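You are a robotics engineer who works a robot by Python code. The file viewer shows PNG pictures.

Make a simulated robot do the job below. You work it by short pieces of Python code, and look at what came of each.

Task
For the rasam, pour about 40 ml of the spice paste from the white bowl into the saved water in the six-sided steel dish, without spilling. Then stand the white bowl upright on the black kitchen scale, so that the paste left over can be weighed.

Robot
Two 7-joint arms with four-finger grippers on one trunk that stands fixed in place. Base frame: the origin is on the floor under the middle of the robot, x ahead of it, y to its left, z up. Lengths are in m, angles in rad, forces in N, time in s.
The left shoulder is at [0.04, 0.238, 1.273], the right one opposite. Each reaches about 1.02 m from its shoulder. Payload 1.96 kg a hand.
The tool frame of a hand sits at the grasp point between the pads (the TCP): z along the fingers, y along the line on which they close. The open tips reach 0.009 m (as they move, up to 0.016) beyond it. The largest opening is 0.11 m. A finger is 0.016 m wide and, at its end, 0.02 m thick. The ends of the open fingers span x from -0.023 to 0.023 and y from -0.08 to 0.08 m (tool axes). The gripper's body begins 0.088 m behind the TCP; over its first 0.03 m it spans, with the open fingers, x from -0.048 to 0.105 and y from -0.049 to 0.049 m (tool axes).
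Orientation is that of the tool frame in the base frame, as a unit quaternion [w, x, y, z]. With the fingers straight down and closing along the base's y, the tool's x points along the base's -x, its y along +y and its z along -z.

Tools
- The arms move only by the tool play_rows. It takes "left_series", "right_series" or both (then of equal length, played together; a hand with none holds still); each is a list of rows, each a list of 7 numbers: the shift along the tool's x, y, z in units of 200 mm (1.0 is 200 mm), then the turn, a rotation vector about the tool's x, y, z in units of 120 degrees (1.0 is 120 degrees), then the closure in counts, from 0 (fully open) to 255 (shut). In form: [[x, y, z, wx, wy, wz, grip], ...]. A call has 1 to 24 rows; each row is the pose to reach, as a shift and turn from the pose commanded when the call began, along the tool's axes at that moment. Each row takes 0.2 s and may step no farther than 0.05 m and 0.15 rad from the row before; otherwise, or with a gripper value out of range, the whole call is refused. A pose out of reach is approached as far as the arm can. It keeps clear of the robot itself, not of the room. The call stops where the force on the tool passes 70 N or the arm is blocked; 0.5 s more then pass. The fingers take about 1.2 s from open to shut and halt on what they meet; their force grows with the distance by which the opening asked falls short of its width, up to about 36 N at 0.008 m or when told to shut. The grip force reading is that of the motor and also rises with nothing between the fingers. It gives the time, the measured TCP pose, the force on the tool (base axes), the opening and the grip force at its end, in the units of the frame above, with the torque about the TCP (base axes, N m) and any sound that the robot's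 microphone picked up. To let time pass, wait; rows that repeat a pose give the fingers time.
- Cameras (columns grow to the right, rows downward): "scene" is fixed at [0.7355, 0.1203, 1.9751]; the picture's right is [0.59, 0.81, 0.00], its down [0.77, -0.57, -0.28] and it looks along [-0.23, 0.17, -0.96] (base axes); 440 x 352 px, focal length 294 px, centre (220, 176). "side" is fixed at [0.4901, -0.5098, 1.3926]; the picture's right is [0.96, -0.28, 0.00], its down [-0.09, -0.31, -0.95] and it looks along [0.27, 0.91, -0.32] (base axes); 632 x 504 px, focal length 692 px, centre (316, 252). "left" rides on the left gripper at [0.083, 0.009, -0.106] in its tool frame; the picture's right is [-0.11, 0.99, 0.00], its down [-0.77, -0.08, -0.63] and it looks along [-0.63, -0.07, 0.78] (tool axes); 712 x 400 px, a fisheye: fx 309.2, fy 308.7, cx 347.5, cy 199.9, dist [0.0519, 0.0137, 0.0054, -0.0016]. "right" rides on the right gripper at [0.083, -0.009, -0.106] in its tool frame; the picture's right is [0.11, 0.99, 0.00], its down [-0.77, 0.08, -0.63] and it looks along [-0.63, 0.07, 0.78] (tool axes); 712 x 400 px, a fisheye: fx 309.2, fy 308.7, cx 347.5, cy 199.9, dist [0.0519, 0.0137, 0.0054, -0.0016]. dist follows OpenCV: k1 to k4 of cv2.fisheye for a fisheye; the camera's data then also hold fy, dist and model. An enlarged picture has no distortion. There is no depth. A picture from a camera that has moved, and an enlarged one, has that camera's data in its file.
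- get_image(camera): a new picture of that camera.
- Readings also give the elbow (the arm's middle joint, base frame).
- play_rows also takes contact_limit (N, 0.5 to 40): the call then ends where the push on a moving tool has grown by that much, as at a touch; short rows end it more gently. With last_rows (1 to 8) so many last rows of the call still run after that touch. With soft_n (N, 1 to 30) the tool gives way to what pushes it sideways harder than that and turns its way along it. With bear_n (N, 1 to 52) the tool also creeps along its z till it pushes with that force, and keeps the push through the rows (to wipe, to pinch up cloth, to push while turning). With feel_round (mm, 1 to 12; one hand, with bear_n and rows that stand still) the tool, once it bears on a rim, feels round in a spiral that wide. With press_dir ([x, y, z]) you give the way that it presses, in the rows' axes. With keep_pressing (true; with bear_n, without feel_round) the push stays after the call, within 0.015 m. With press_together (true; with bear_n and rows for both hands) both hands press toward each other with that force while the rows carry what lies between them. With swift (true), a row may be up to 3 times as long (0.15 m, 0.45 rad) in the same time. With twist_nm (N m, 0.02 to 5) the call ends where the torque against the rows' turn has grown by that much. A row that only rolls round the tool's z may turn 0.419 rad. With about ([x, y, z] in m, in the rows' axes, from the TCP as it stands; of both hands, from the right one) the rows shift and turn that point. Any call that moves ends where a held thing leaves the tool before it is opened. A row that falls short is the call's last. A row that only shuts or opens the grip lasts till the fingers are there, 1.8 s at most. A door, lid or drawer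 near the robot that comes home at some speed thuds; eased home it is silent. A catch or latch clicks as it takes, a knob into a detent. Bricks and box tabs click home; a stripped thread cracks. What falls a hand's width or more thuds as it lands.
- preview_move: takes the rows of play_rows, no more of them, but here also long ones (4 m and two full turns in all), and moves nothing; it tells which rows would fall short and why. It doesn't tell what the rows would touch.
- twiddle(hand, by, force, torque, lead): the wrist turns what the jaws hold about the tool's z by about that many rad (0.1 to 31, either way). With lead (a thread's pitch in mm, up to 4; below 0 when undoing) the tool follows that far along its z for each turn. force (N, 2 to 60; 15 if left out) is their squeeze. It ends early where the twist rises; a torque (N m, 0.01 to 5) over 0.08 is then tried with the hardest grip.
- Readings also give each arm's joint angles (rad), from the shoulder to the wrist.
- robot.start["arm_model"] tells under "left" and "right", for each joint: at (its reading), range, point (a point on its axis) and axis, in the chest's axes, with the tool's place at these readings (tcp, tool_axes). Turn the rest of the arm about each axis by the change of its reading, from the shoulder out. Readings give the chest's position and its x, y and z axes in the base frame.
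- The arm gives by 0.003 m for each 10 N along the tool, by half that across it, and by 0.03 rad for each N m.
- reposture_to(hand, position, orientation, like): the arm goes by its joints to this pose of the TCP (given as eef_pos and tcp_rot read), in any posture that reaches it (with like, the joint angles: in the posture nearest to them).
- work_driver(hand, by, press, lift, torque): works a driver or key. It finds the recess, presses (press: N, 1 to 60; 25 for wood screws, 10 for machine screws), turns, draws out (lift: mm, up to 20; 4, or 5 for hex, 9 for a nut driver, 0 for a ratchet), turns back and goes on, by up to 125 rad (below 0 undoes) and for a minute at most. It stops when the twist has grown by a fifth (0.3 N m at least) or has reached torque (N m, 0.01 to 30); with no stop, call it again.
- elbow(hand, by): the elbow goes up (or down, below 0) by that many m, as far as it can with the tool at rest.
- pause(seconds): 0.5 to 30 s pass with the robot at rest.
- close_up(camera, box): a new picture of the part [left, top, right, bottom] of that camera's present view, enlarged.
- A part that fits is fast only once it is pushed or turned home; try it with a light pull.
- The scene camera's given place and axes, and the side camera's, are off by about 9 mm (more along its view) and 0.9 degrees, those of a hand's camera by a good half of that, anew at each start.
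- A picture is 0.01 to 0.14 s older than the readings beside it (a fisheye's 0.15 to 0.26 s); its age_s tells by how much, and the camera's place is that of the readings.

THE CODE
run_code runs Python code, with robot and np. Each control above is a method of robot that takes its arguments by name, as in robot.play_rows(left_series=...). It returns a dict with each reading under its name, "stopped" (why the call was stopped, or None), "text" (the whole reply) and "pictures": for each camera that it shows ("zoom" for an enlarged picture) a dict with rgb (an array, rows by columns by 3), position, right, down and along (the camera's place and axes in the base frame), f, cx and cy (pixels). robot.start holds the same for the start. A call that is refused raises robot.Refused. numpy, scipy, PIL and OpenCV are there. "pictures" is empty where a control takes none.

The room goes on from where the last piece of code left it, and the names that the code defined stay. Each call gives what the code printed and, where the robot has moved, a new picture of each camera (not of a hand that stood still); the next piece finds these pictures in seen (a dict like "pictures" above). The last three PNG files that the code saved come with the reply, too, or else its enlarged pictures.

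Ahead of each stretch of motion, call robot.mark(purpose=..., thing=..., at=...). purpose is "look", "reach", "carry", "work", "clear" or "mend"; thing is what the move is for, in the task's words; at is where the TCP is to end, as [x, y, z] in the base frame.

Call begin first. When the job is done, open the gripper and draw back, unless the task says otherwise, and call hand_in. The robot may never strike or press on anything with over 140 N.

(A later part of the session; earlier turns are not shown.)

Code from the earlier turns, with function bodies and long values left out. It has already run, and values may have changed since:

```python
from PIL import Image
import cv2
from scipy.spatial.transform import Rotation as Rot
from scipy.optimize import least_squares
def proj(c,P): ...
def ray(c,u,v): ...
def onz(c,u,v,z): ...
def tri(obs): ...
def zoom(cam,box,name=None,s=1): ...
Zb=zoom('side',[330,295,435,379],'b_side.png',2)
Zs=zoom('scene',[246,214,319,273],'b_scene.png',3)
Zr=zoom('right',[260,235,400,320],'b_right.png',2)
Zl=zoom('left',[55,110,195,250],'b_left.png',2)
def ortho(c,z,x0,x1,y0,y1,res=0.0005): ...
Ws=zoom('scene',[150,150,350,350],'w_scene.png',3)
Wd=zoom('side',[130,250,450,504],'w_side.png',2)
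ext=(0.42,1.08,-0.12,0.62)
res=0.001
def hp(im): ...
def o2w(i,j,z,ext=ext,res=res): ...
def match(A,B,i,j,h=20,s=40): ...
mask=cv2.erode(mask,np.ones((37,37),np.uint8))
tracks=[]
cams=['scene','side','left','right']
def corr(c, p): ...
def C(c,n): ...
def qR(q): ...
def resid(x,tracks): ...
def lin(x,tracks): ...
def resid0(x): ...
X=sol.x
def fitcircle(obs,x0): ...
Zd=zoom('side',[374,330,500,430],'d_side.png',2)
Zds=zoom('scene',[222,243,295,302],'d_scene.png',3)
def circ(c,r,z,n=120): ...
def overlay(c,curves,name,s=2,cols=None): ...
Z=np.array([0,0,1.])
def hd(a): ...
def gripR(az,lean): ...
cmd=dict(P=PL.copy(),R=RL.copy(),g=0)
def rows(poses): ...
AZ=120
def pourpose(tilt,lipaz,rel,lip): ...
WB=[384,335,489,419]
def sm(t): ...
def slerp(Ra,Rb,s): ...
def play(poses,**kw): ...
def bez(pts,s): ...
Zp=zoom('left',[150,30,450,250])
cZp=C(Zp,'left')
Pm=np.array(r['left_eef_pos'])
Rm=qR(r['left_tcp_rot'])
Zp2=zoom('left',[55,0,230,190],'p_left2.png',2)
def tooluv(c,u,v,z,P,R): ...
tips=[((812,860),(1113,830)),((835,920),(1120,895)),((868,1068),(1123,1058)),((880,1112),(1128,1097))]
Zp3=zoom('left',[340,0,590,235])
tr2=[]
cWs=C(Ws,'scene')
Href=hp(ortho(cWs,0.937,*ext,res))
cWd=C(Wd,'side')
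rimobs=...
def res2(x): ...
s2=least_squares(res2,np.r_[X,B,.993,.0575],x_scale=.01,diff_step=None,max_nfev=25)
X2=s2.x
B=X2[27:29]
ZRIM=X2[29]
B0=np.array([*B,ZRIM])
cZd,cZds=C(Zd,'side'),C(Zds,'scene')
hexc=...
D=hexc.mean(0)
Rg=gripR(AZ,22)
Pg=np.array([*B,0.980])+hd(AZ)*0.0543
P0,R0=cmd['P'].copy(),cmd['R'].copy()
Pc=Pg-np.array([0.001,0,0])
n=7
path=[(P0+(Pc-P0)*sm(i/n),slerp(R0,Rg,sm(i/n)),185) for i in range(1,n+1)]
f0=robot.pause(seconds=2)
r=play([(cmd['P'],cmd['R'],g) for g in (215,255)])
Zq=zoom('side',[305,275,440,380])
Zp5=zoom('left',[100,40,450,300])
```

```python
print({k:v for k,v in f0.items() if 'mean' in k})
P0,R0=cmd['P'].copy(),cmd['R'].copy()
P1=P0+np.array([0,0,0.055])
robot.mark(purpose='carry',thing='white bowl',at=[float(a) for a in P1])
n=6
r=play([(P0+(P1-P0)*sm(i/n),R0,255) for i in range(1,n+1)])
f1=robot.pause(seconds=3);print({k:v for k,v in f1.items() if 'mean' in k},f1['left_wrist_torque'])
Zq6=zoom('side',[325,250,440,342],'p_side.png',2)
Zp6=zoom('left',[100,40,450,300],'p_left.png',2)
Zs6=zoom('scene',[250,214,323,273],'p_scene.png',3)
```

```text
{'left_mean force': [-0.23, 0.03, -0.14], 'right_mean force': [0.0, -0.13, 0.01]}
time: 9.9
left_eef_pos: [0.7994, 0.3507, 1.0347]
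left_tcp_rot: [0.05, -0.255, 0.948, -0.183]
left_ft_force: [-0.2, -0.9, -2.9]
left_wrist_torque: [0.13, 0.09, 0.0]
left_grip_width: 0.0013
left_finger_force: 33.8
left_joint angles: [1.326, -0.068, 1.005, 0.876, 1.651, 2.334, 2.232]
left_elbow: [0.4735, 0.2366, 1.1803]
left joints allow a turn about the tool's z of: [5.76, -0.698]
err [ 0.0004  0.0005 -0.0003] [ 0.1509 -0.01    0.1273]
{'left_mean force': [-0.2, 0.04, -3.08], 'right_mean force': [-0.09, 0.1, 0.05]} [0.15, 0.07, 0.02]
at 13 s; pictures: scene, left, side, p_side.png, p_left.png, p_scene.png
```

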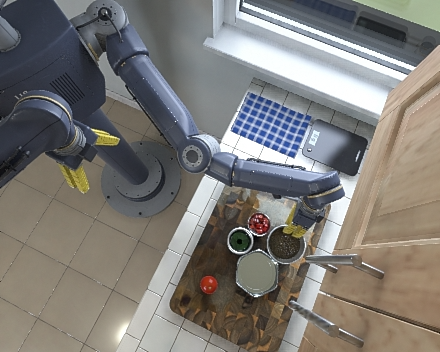

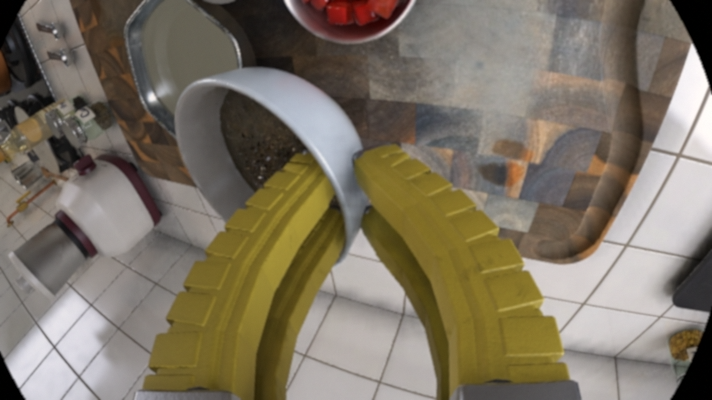

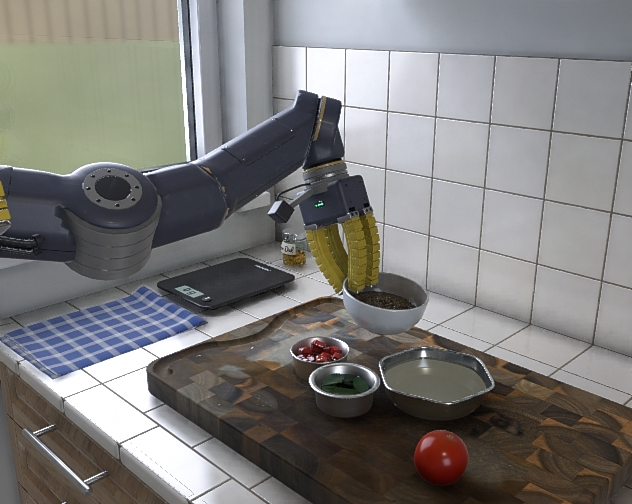

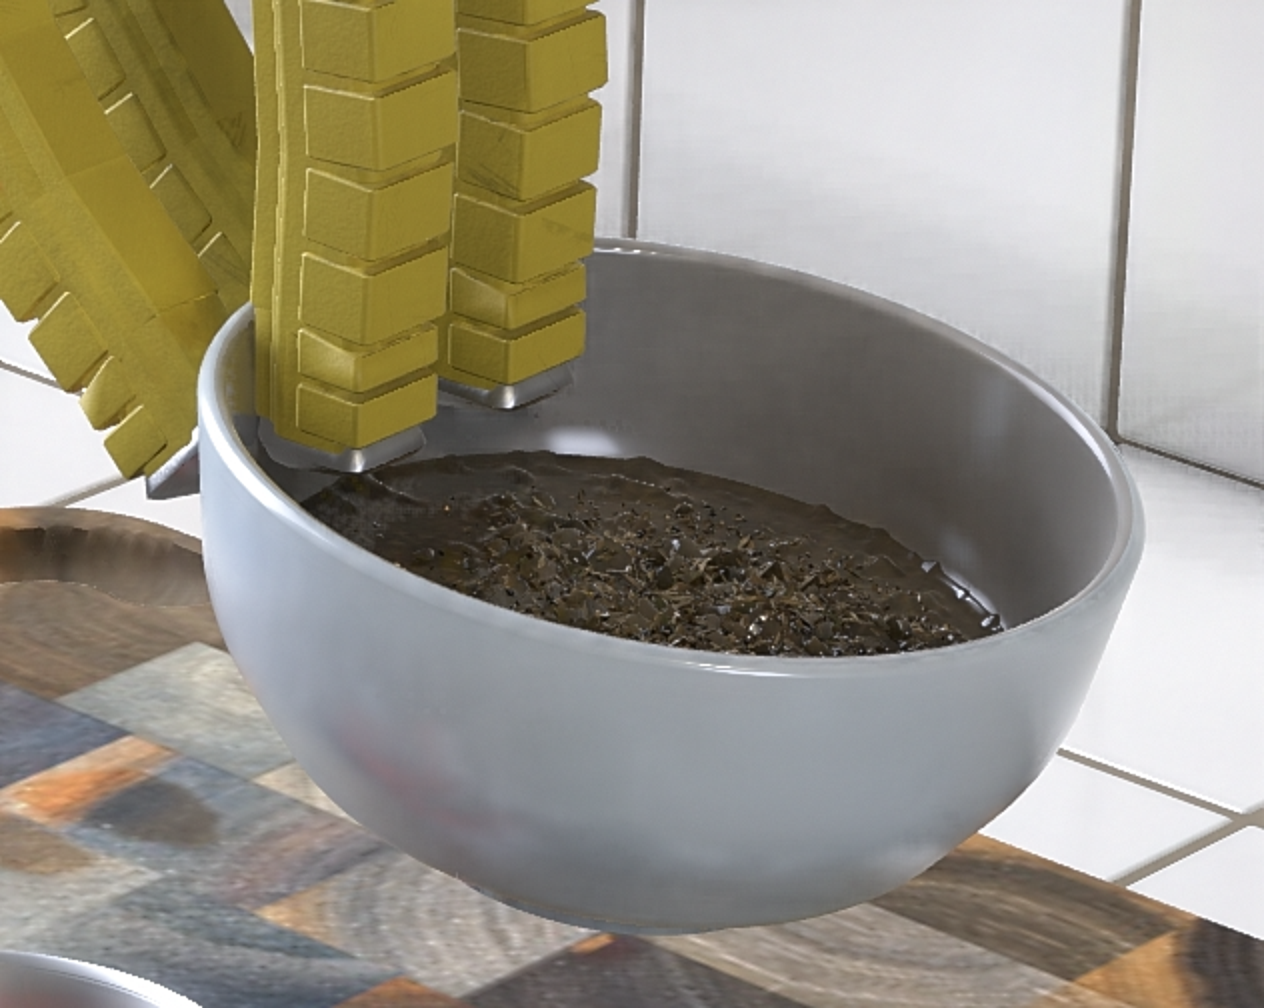

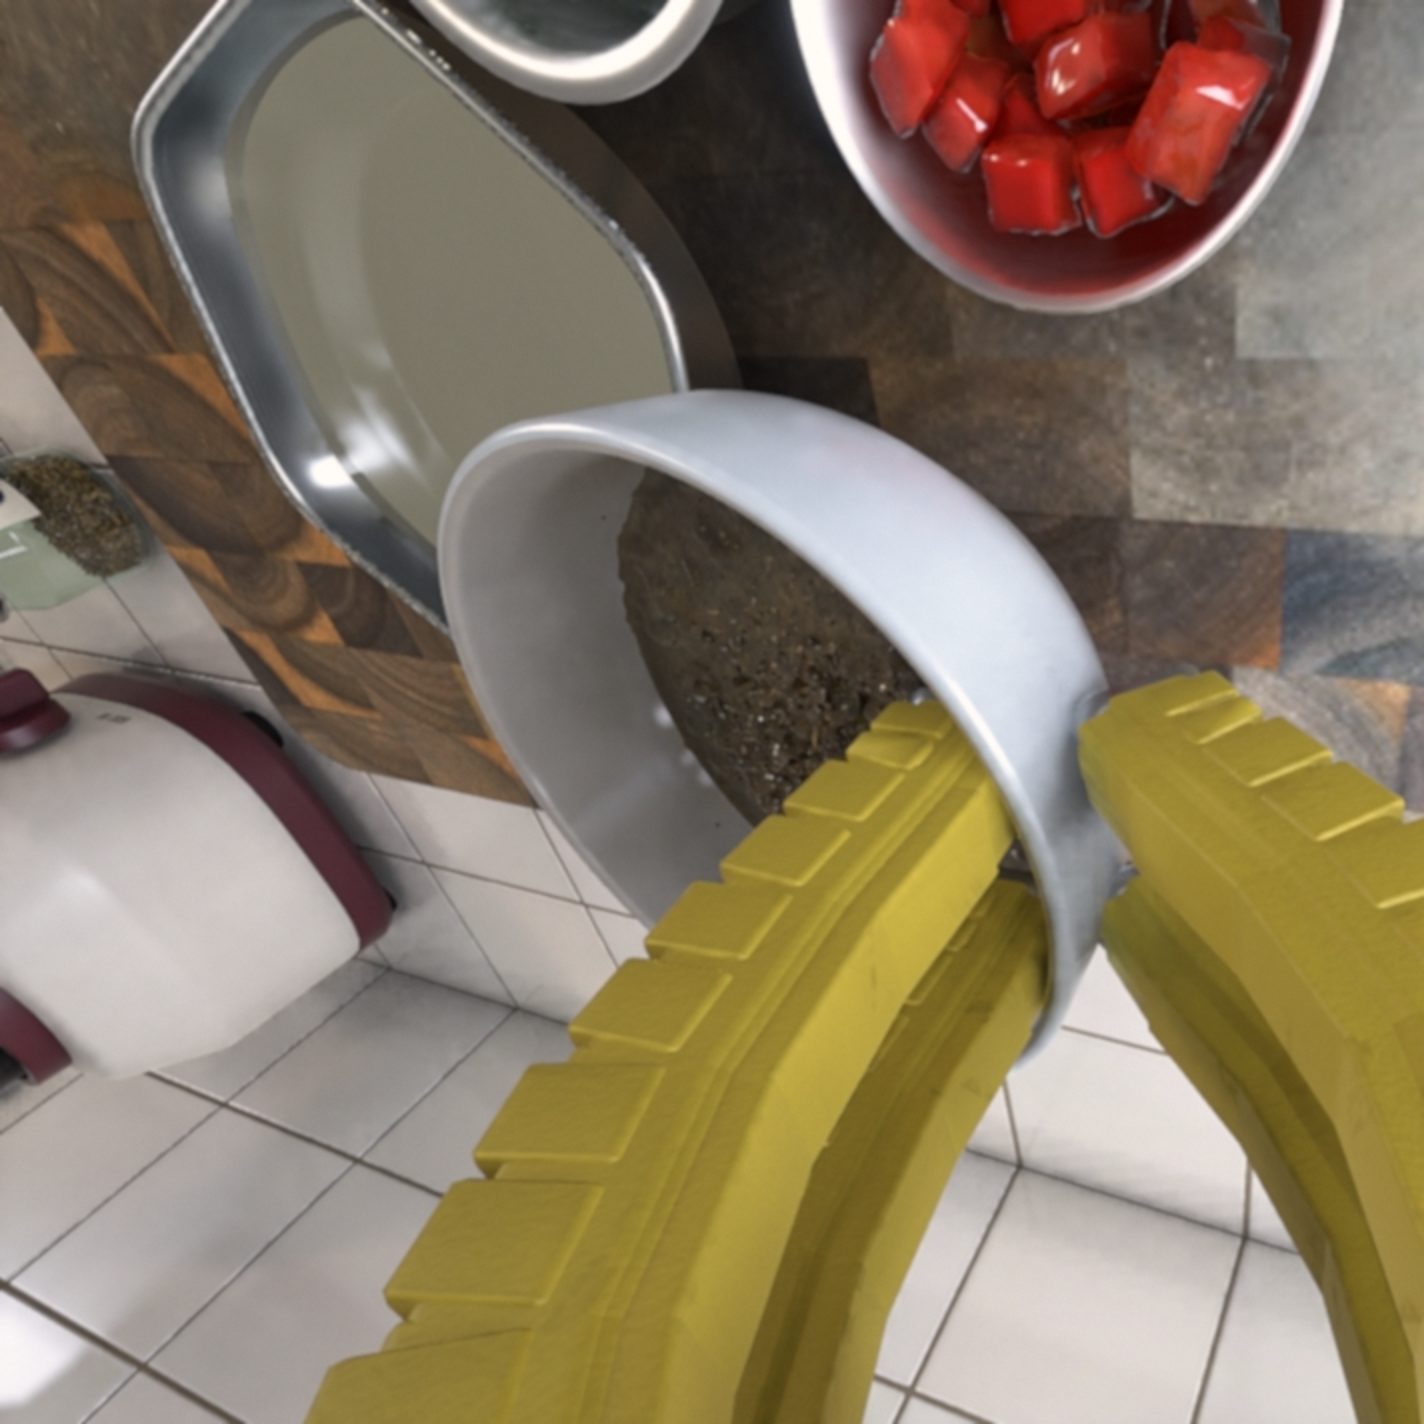

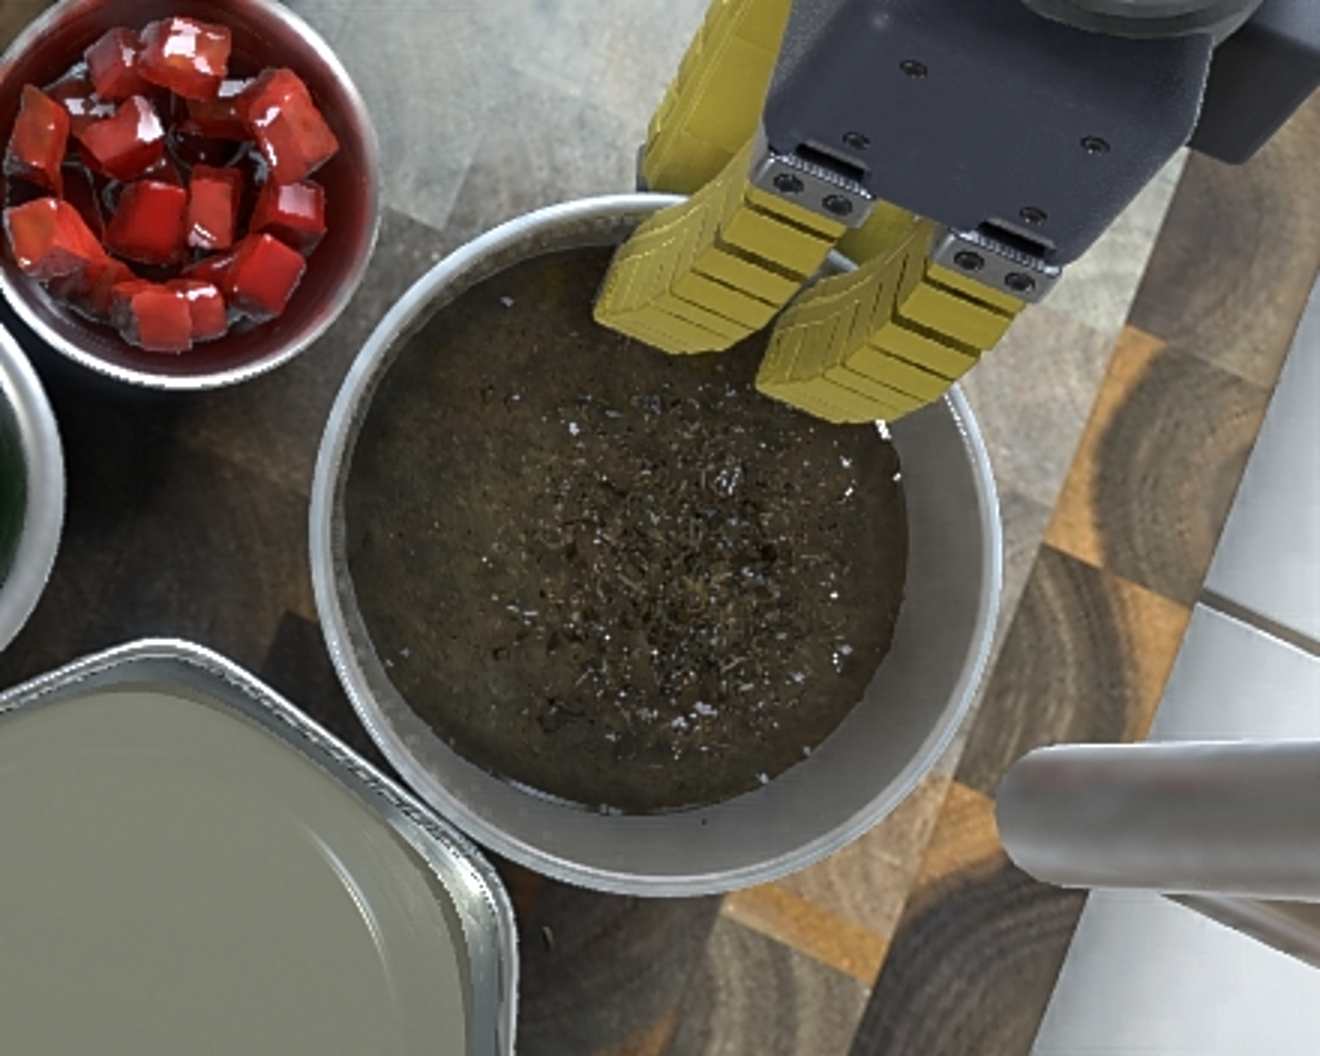

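```python
def frame(n):
    n=n/np.linalg.norm(n);a=np.cross([0,1,0.01],n);a/=np.linalg.norm(a);return a,np.cross(n,a),n
def circ3(c,n,r,h=0,N=181):
    a,b,n=frame(n);t=np.linspace(0,2*np.pi,N)[:,None];return c+n*h+r*(np.cos(t)*a+np.sin(t)*b)
RB=0.0582
def fitbowl(obs,c0,n0):
    a,b,n0=frame(n0)
    def f(x):
        n=n0+x[3]*a+x[4]*b;n/=np.linalg.norm(n);Cc=circ3(x[:3],n,RB,N=2881);r=[]
        for k,s,pts,off in obs:
            for u,v in pts:
                d=ray(k,u/s,v/s);dist=np.linalg.norm(np.cross(Cc-k['position'],d),axis=1).min()
                Q=k['position']+d*((x[:3]-k['position'])@n)/(d@n)
                r.append(np.sign(np.linalg.norm(Q-x[:3])-RB)*dist-off*0.0018)
        return np.array(r)
    s=least_squares(f,np.r_[c0,0,0],x_scale=[.01,.01,.01,.1,.1]);x=s.x;n=n0+x[3]*a+x[4]*b;n/=np.linalg.norm(n)
    print('centre',x[:3],'normal',n,'tilt',np.degrees(np.arccos(n[2])),'az',np.degrees(np.arctan2(n[1],n[0]))%360,'rms',s.fun.std());return x[:3],n
Pm6=np.array(f1['left_eef_pos']);Rm6=qR(f1['left_tcp_rot'])
cb,nb=fitbowl([(C(Zq6,'side'),2,[(197,395),(250,301),(600,238),(800,273),(1000,353),(1113,440),(1145,522)],1),(C(Zq6,'side'),2,[(400,567),(600,632),(800,657),(1000,631)],-1),
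 (C(Zs6,'scene'),3,[(308,530),(640,192),(1003,550),(670,897),(420,278),(880,823),(960,382)],1),
 (C(Zp6,'left'),2,[(437,560),(470,453),(540,809),(645,925),(1030,1060)],1),(C(Zp6,'left'),2,[(645,466),(800,557),(945,706)],-1)],B0+Z*.05,Z)
cbt=Rm6.T@(cb-Pm6);nbt=Rm6.T@nb;print(cbt,nbt)
a=r['pictures']['left']['rgb'];b=seen['left']['rgb']
Image.fromarray(np.hstack([a[40:280,150:420],b[40:280,150:420],np.clip(128+2*(a.astype(int)-b),0,255).astype(np.uint8)[40:280,150:420]])).resize((1620,480)).save('creep.png')
prof=[(0,.06),(-.01,.0587),(-.02,.0568),(-.03,.0535),(-.04,.047),(-.048,.038),(-.052,.03),(-.0546,.026)]
overlay(C(Zq6,'side'),[circ3(cb,nb,rr,h) for h,rr in prof],'ov.png');
```

```text
centre [0.8319 0.3043 1.0404] normal [ 0.0806 -0.1019  0.9915] tilt 7.462496354924143 az 308.3310158880978 rms 0.000569844795895573
[-0.0048 -0.0544  0.0157] [-0.02   -0.4887 -0.8722]
Traceback (most recent call last):
  File "code18", line 24, in <module>
    a=r['pictures']['left']['rgb'];b=seen['left']['rgb']
      ~~~~~~~~~~~~~^^^^^^^^
KeyError: 'left'
at 13 s; pictures: none, as the robot has not moved
```

```python
prof=[(0,.06),(-.01,.0587),(-.02,.0568),(-.03,.0535),(-.04,.047),(-.048,.038),(-.052,.03),(-.0546,.026)]
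overlay(C(Zq6,'side'),[circ3(cb,nb,rr,h) for h,rr in prof],'ov.png');
# water line: hexagon-like outline r(a)=r0+r6*cos(6(a-a0)) at height z
a0=np.arctan2(*(hexc[1]-D)[[1,0]])
def hexl(c,r0,r6,z,N=361):
    t=np.linspace(0,2*np.pi,N);rr=r0+r6*np.cos(6*(t-a0));return np.stack([c[0]+rr*np.cos(t),c[1]+rr*np.sin(t),np.full(N,z)],1)
def fithex(obs):
    def f(x):
        r=[]
        for c,s,pts in obs:
            for u,v in pts:
                p=onz(c,u/s,v/s,x[2])[:2]-x[:2];r.append(np.linalg.norm(p)-x[3]-x[4]*np.cos(6*(np.arctan2(p[1],p[0])-a0)))
        return np.array(r)
    s=least_squares(f,[D[0],D[1],.96,.063,.001],x_scale=.01);print(s.x,s.fun.std());return s.x
w_up=fithex([(cZd,2,[(110,412),(200,351),(350,302),(510,273),(640,286),(800,319),(950,368),(1050,432),(1110,515)]),
 (cZds,3,[(630,163),(968,420),(972,560),(940,735),(620,918),(345,325),(305,670),(800,240)]),
 (C(Zp2,'left'),2,[(630,347),(500,408),(415,560),(450,735),(590,945),(750,1093),(1050,1236)]),
 (C(Zr,'right'),2,[(420,888),(152,730),(260,828),(600,850)])])
print('area cm2',np.pi*w_up[3]**2*1e4)
Zw1=zoom('side',WB)
overlay(C(Zw1,'side'),[hexl(w_up,w_up[3],w_up[4],w_up[2]),hexl(w_up,w_up[3]+.0008,w_up[4],w_up[2]+.003)],'w.png');
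```

```text
[0.8519 0.1816 0.9636 0.0639 0.0015] 0.001447138326644479
area cm2 128.44168205563514
at 13 s; pictures: ov.png, w.png
```

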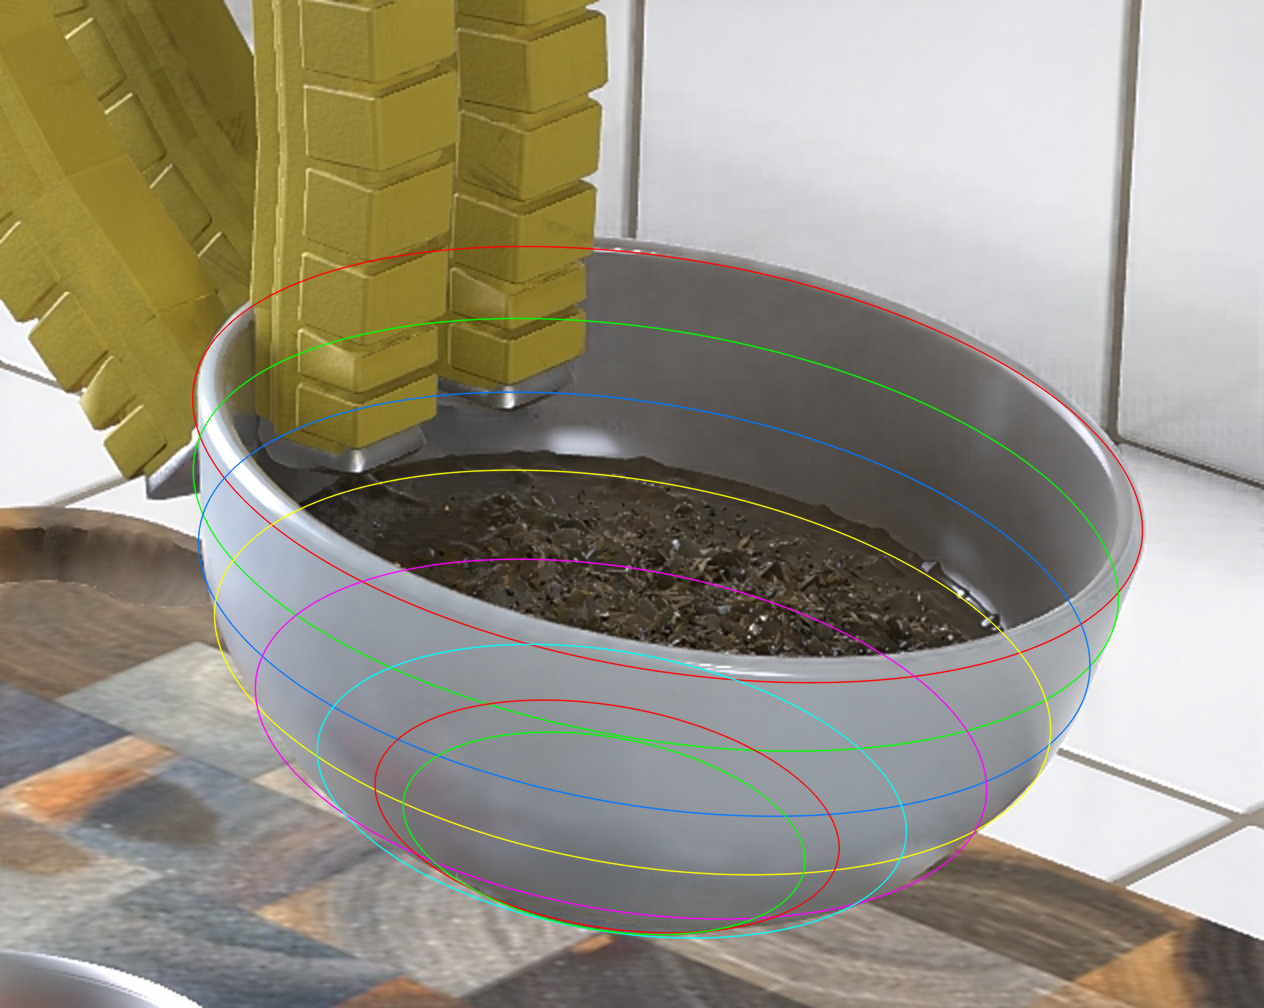

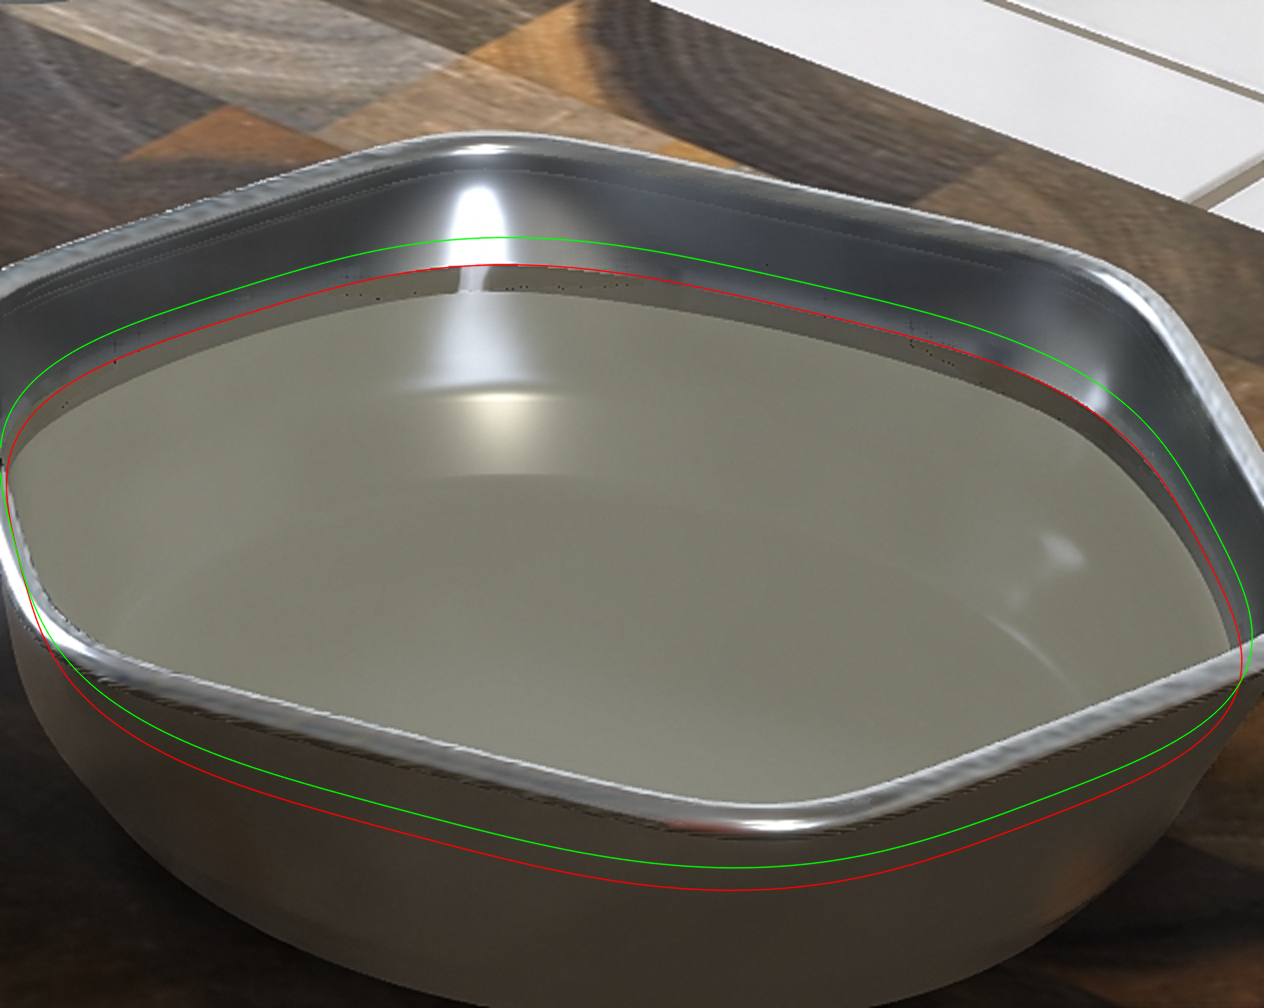

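```python
ih=np.array([.0018,0,-.01,-.02,-.027,-.032,-.037,-.042,-.046,-.0485]);ir=np.array([.0582,.0564,.055,.0528,.0502,.0475,.0435,.0375,.029,.015])
g=np.arange(-.06,.06,.001)+.0005;hs=np.arange(-.0485,.0018,.0005)+.00025
GX,GY,GH=np.meshgrid(g,g,hs,indexing='ij');ins=np.hypot(GX,GY)<np.interp(GH,ih[::-1],ir[::-1])
VX,VH=GX[ins],GH[ins];dv=.5e-3
print('V0',(VH<-.0271).sum()*dv)
def cap(t):
    t=np.radians(t);lipz=(ih*np.cos(t)-ir*np.sin(t)).max();return ((VH*np.cos(t)-VX*np.sin(t))<lipz).sum()*dv
print([(t,round(cap(t))) for t in range(30,72,3)])
oh=np.array([p[0] for p in prof]);orr=np.array([p[1] for p in prof])
def bowlframe():
    # bowl axes in the tool frame: x toward the grip, z up the bowl
    e=-cbt-nbt*(-cbt@nbt);e/=np.linalg.norm(e);return np.stack([e,np.cross(nbt,e),nbt],1)
def pose_from_bowl(c,Rb):
    R=Rb@bowlframe().T;return c-R@cbt,R
LA,REL=215,105
def pour(tilt,lip):
    Rt=Rot.from_rotvec(np.cross(Z,hd(LA))*np.radians(tilt)).as_matrix()
    Rb=Rt@Rot.from_rotvec(Z*np.radians(LA-REL)).as_matrix()
    return pose_from_bowl(lip-Rt@hd(LA)*RB,Rb)
def drop(t): t=np.radians(t);return -RB*np.sin(t)-(oh*np.cos(t)-orr*np.sin(t)).min()
def lipat(t): return np.array([D[0],D[1],max(0.993+drop(t),1.003)])
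def lowest(P,R):
    c=P+R@cbt;n=R@nbt;return min(circ3(c,n,rr,h)[:,2].min() for h,rr in prof)
path=[(*pour(t,lipat(t)),255) for t in (35,50,65,80,95)]
for (P,R,_),t in zip(path,(35,50,65,80,95)): print(t,P,lipat(t),'low',round(lowest(P,R),4),'cam',P+R@[.105,.009,-.1],'wrist',P-R[:,2]*.228,np.linalg.norm(P-R[:,2]*.228-[.04,.238,1.273]).round(3))
print(robot.preview_move(left_series=rows(path))['text'])
```

```text
V0 113.754
[(30, 108), (33, 90), (36, 74), (39, 60), (42, 49), (45, 38), (48, 31), (51, 30), (54, 37), (57, 44), (60, 51), (63, 58), (66, 65), (69, 72)]
35 [0.8759 0.2647 1.0517] [0.8518 0.1826 1.0207] low 0.993 cam [0.7322 0.2732 1.0712] wrist [0.7442 0.3023 1.234 ] 0.708
50 [0.8675 0.2588 1.0573] [0.8518 0.1826 1.0101] low 0.993 cam [0.7228 0.2666 1.047 ] wrist [0.6996 0.271  1.2111] 0.663
65 [0.8559 0.2507 1.0632] [0.8518 0.1826 1.003 ] low 0.9946 cam [0.7166 0.2623 1.0237] wrist [0.659  0.2426 1.1779] 0.626
80 [0.842  0.241  1.0722] [0.8518 0.1826 1.003 ] low 1.0008 cam [0.714  0.2605 1.0061] wrist [0.6254 0.219  1.14  ] 0.601
95 [0.8266 0.2302 1.0764] [0.8518 0.1826 1.003 ] low 1.0012 cam [0.7153 0.2613 0.9884] wrist [0.6009 0.2019 1.0927] 0.59
every row is in reach
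at 13 s; pictures: scene, side
```

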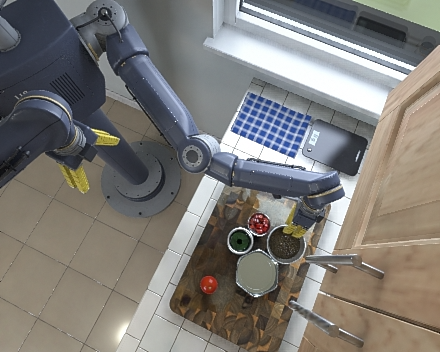

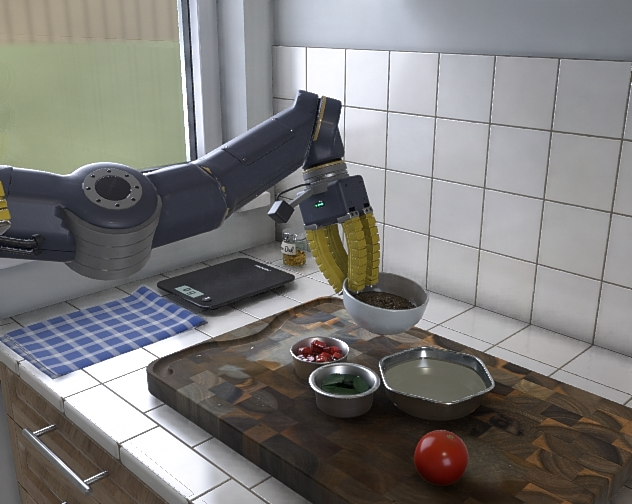

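```python
def lipat(t): return np.array([D[0],D[1],max(0.991+drop(t),1.003)])
P0,R0=cmd['P'].copy(),cmd['R'].copy()
P1,R1=pour(25,lipat(25))
n=12
path=[(P0+(P1-P0)*sm(i/n)+Z*0.012*np.sin(np.pi*i/n),slerp(R0,R1,sm(i/n)),255) for i in range(1,n+1)]
print([round(lowest(P,R),3) for P,R,_ in path])
pv=robot.preview_move(left_series=rows(path))['text'];print(pv)
if 'every row' in pv:
    robot.mark(purpose='carry',thing='white bowl',at=[float(a) for a in P1])
    r=play(path);tilt=25
    f2=robot.pause(seconds=5);print(f2['left_mean force'],f2['left_wrist_torque'])
    Zq7=zoom('side',[385,270,530,386],'p_side.png',2)
    Zp7=zoom('left',[100,40,450,300],'p_left.png',2)
    Zs7=zoom('scene',[228,235,328,315],'p_scene.png',3)
```

```text
[np.float64(0.987), np.float64(0.99), np.float64(0.994), np.float64(0.997), np.float64(0.999), np.float64(1.0), np.float64(1.0), np.float64(1.0), np.float64(0.999), np.float64(0.997), np.float64(0.994), np.float64(0.991)]
every row is in reach
time: 15.5
left_eef_pos: [0.8791, 0.2694, 1.0458]
left_tcp_rot: [0.228, -0.074, 0.96, -0.146]
left_ft_force: [-0.3, 0.2, -3.8]
left_wrist_torque: [0.12, 0.03, -0.01]
left_grip_width: 0.0013
left_finger_force: 33.6
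left_joint angles: [1.323, -0.209, 1.004, 0.885, 1.997, 1.808, 2.218]
left_elbow: [0.4723, 0.1705, 1.1808]
left joints allow a turn about the tool's z of: [5.585, -0.698]
err [-0.0004  0.0022  0.0001] [0.0466 0.0056 0.0373]
[0.09, -0.05, -3.1] [0.14, 0.06, 0.05]
at 21 s; pictures: scene, left, side, p_side.png, p_left.png, p_scene.png
```

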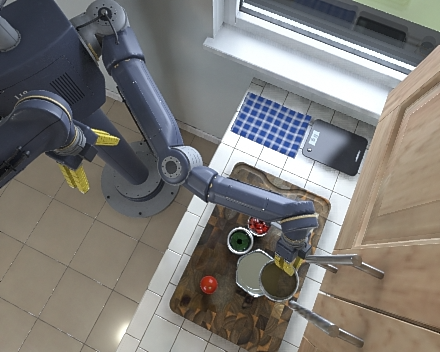

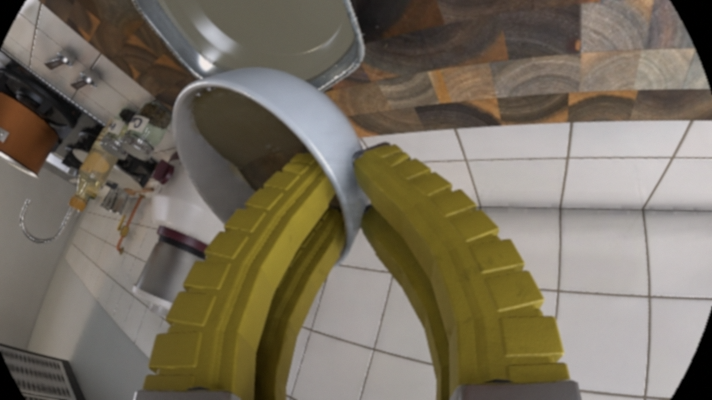

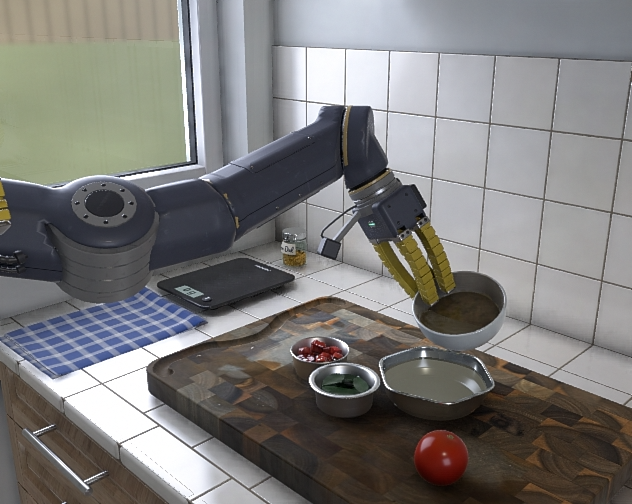

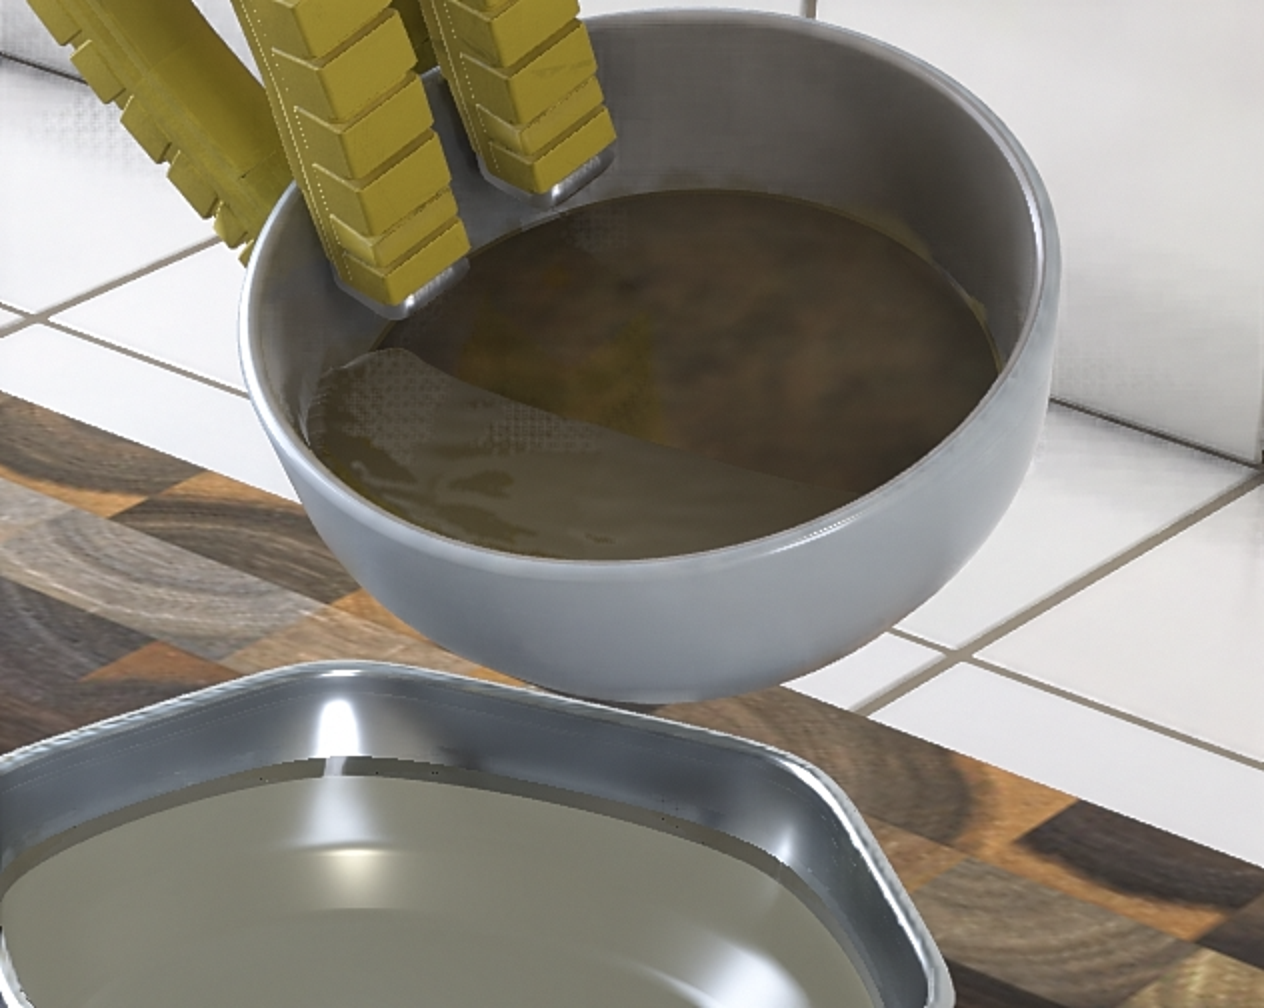

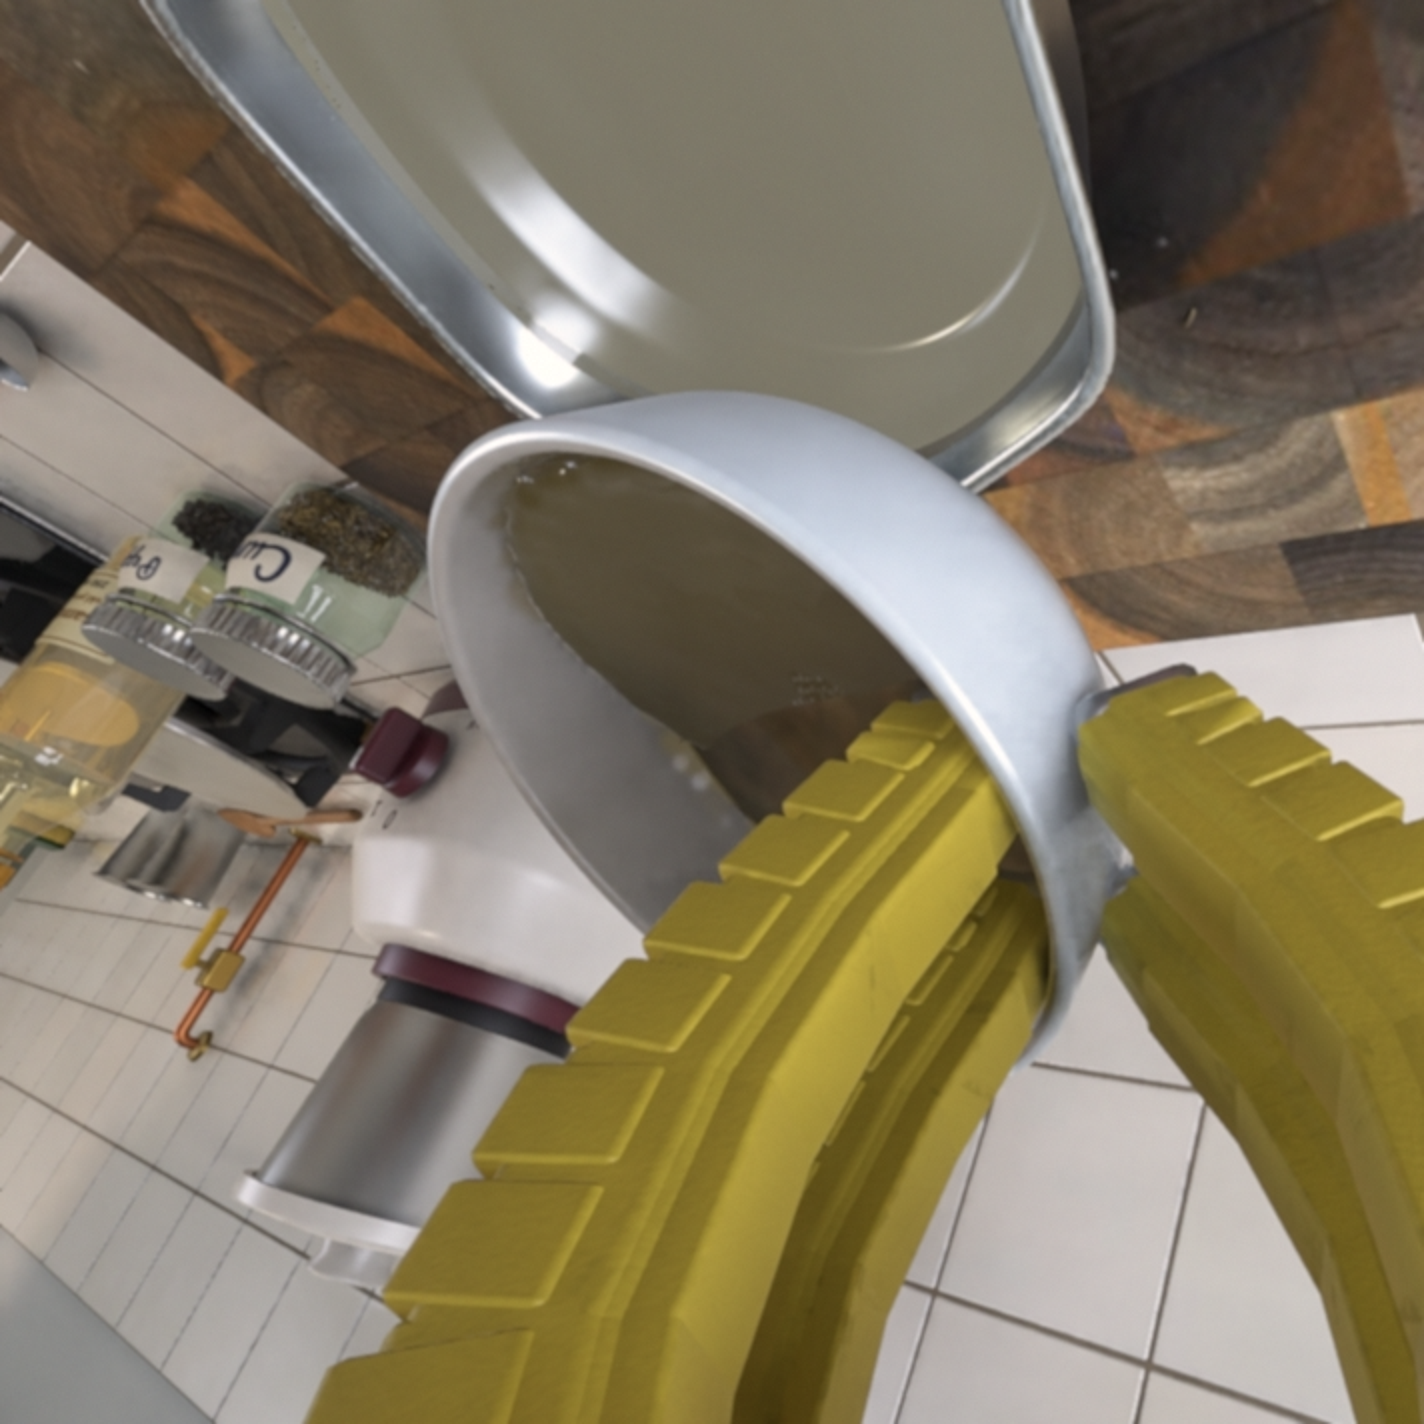

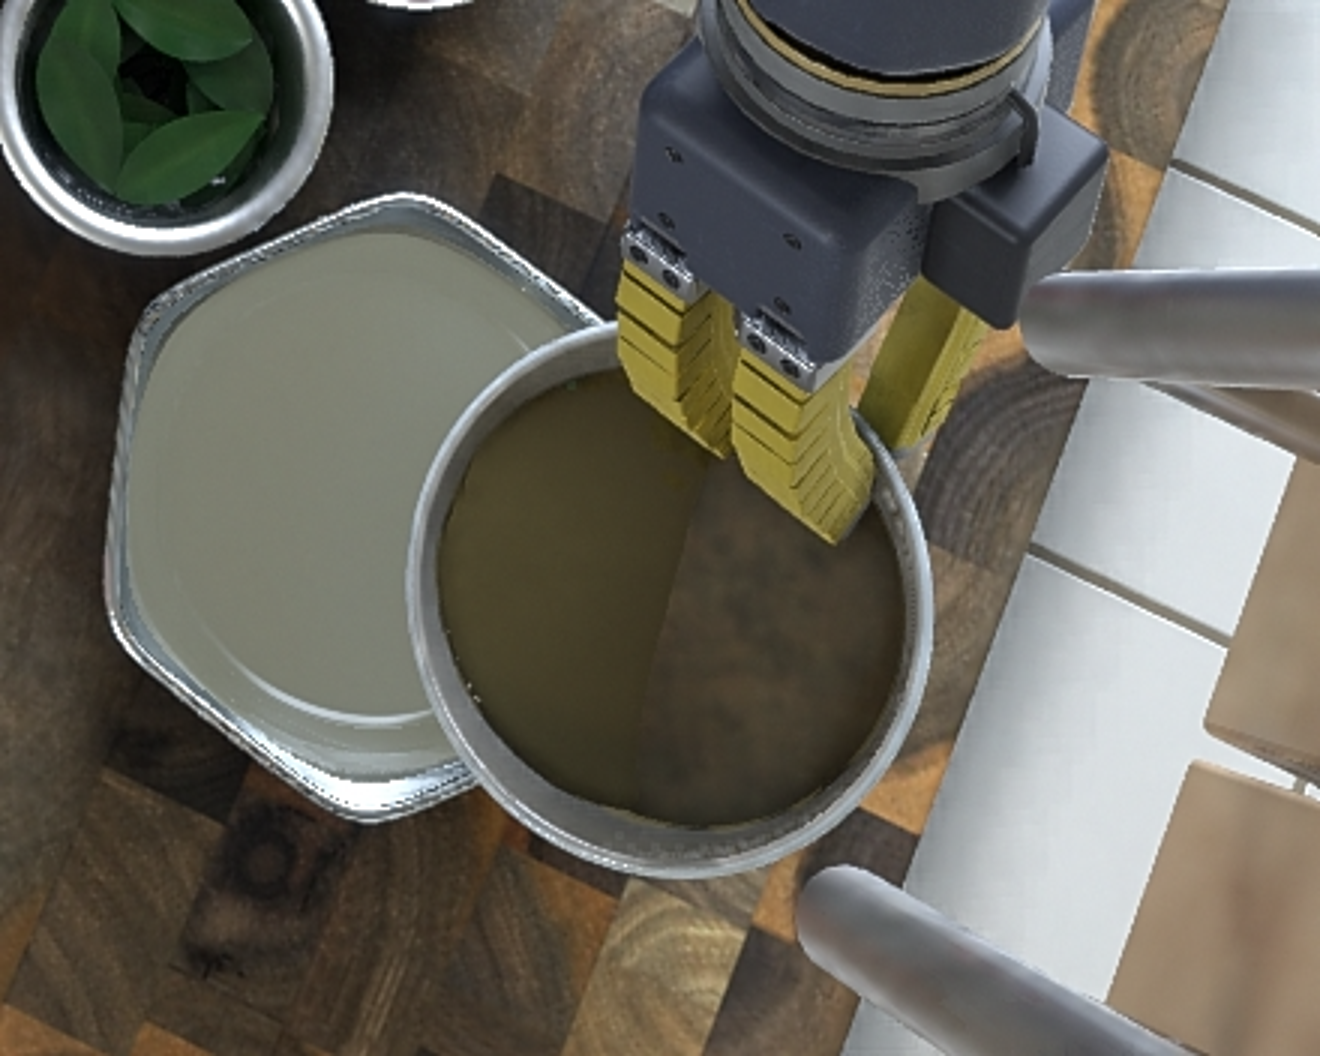

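```python
Zw1=zoom('side',WB)
def tiltto(t1,n):
    global tilt
    path=[(*pour(t,lipat(t)),255) for t in np.linspace(tilt,t1,n+1)[1:]]
    r=play(path);tilt=t1;return r
robot.mark(purpose='work',thing='spice paste from the white bowl into the six-sided steel dish',at=[float(a) for a in pour(37,lipat(37))[0]])
r=tiltto(33,10)
Za=zoom('side',[375,280,530,404],'p_side.png',2)
f3=robot.pause(seconds=3);print(f3['left_mean force'],f3['time'])
Zw2=zoom('side',WB)
def cmpw(zs):
    ims=[cv2.resize(z['rgb'][50:230,100:500],None,fx=3,fy=3,interpolation=cv2.INTER_CUBIC) for z in zs]
    Image.fromarray(np.vstack(ims)).save('w.png')
cmpw([Zw1,Zw2])
Za=zoom('side',[375,280,530,404],'p_side2.png',2)
```

```text
time: 23.0
left_eef_pos: [0.8777, 0.2657, 1.0506]
left_tcp_rot: [0.285, -0.058, 0.95, -0.113]
left_ft_force: [0.1, 0.2, -3.4]
left_wrist_torque: [0.15, 0.12, -0.01]
left_grip_width: 0.0013
left_finger_force: 33.8
left_joint angles: [1.272, -0.288, 0.991, 1.051, 2.04, 1.73, 2.154]
left_elbow: [0.4581, 0.1373, 1.1623]
left joints allow a turn about the tool's z of: [5.585, -0.873]
err [0.0009 0.0004 0.0018] [-0.187   0.0265  0.1713]
[-0.13, -0.01, -3.06] 26.5
at 26 s; pictures: scene, left, side, p_side.png, w.png, p_side2.png
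```

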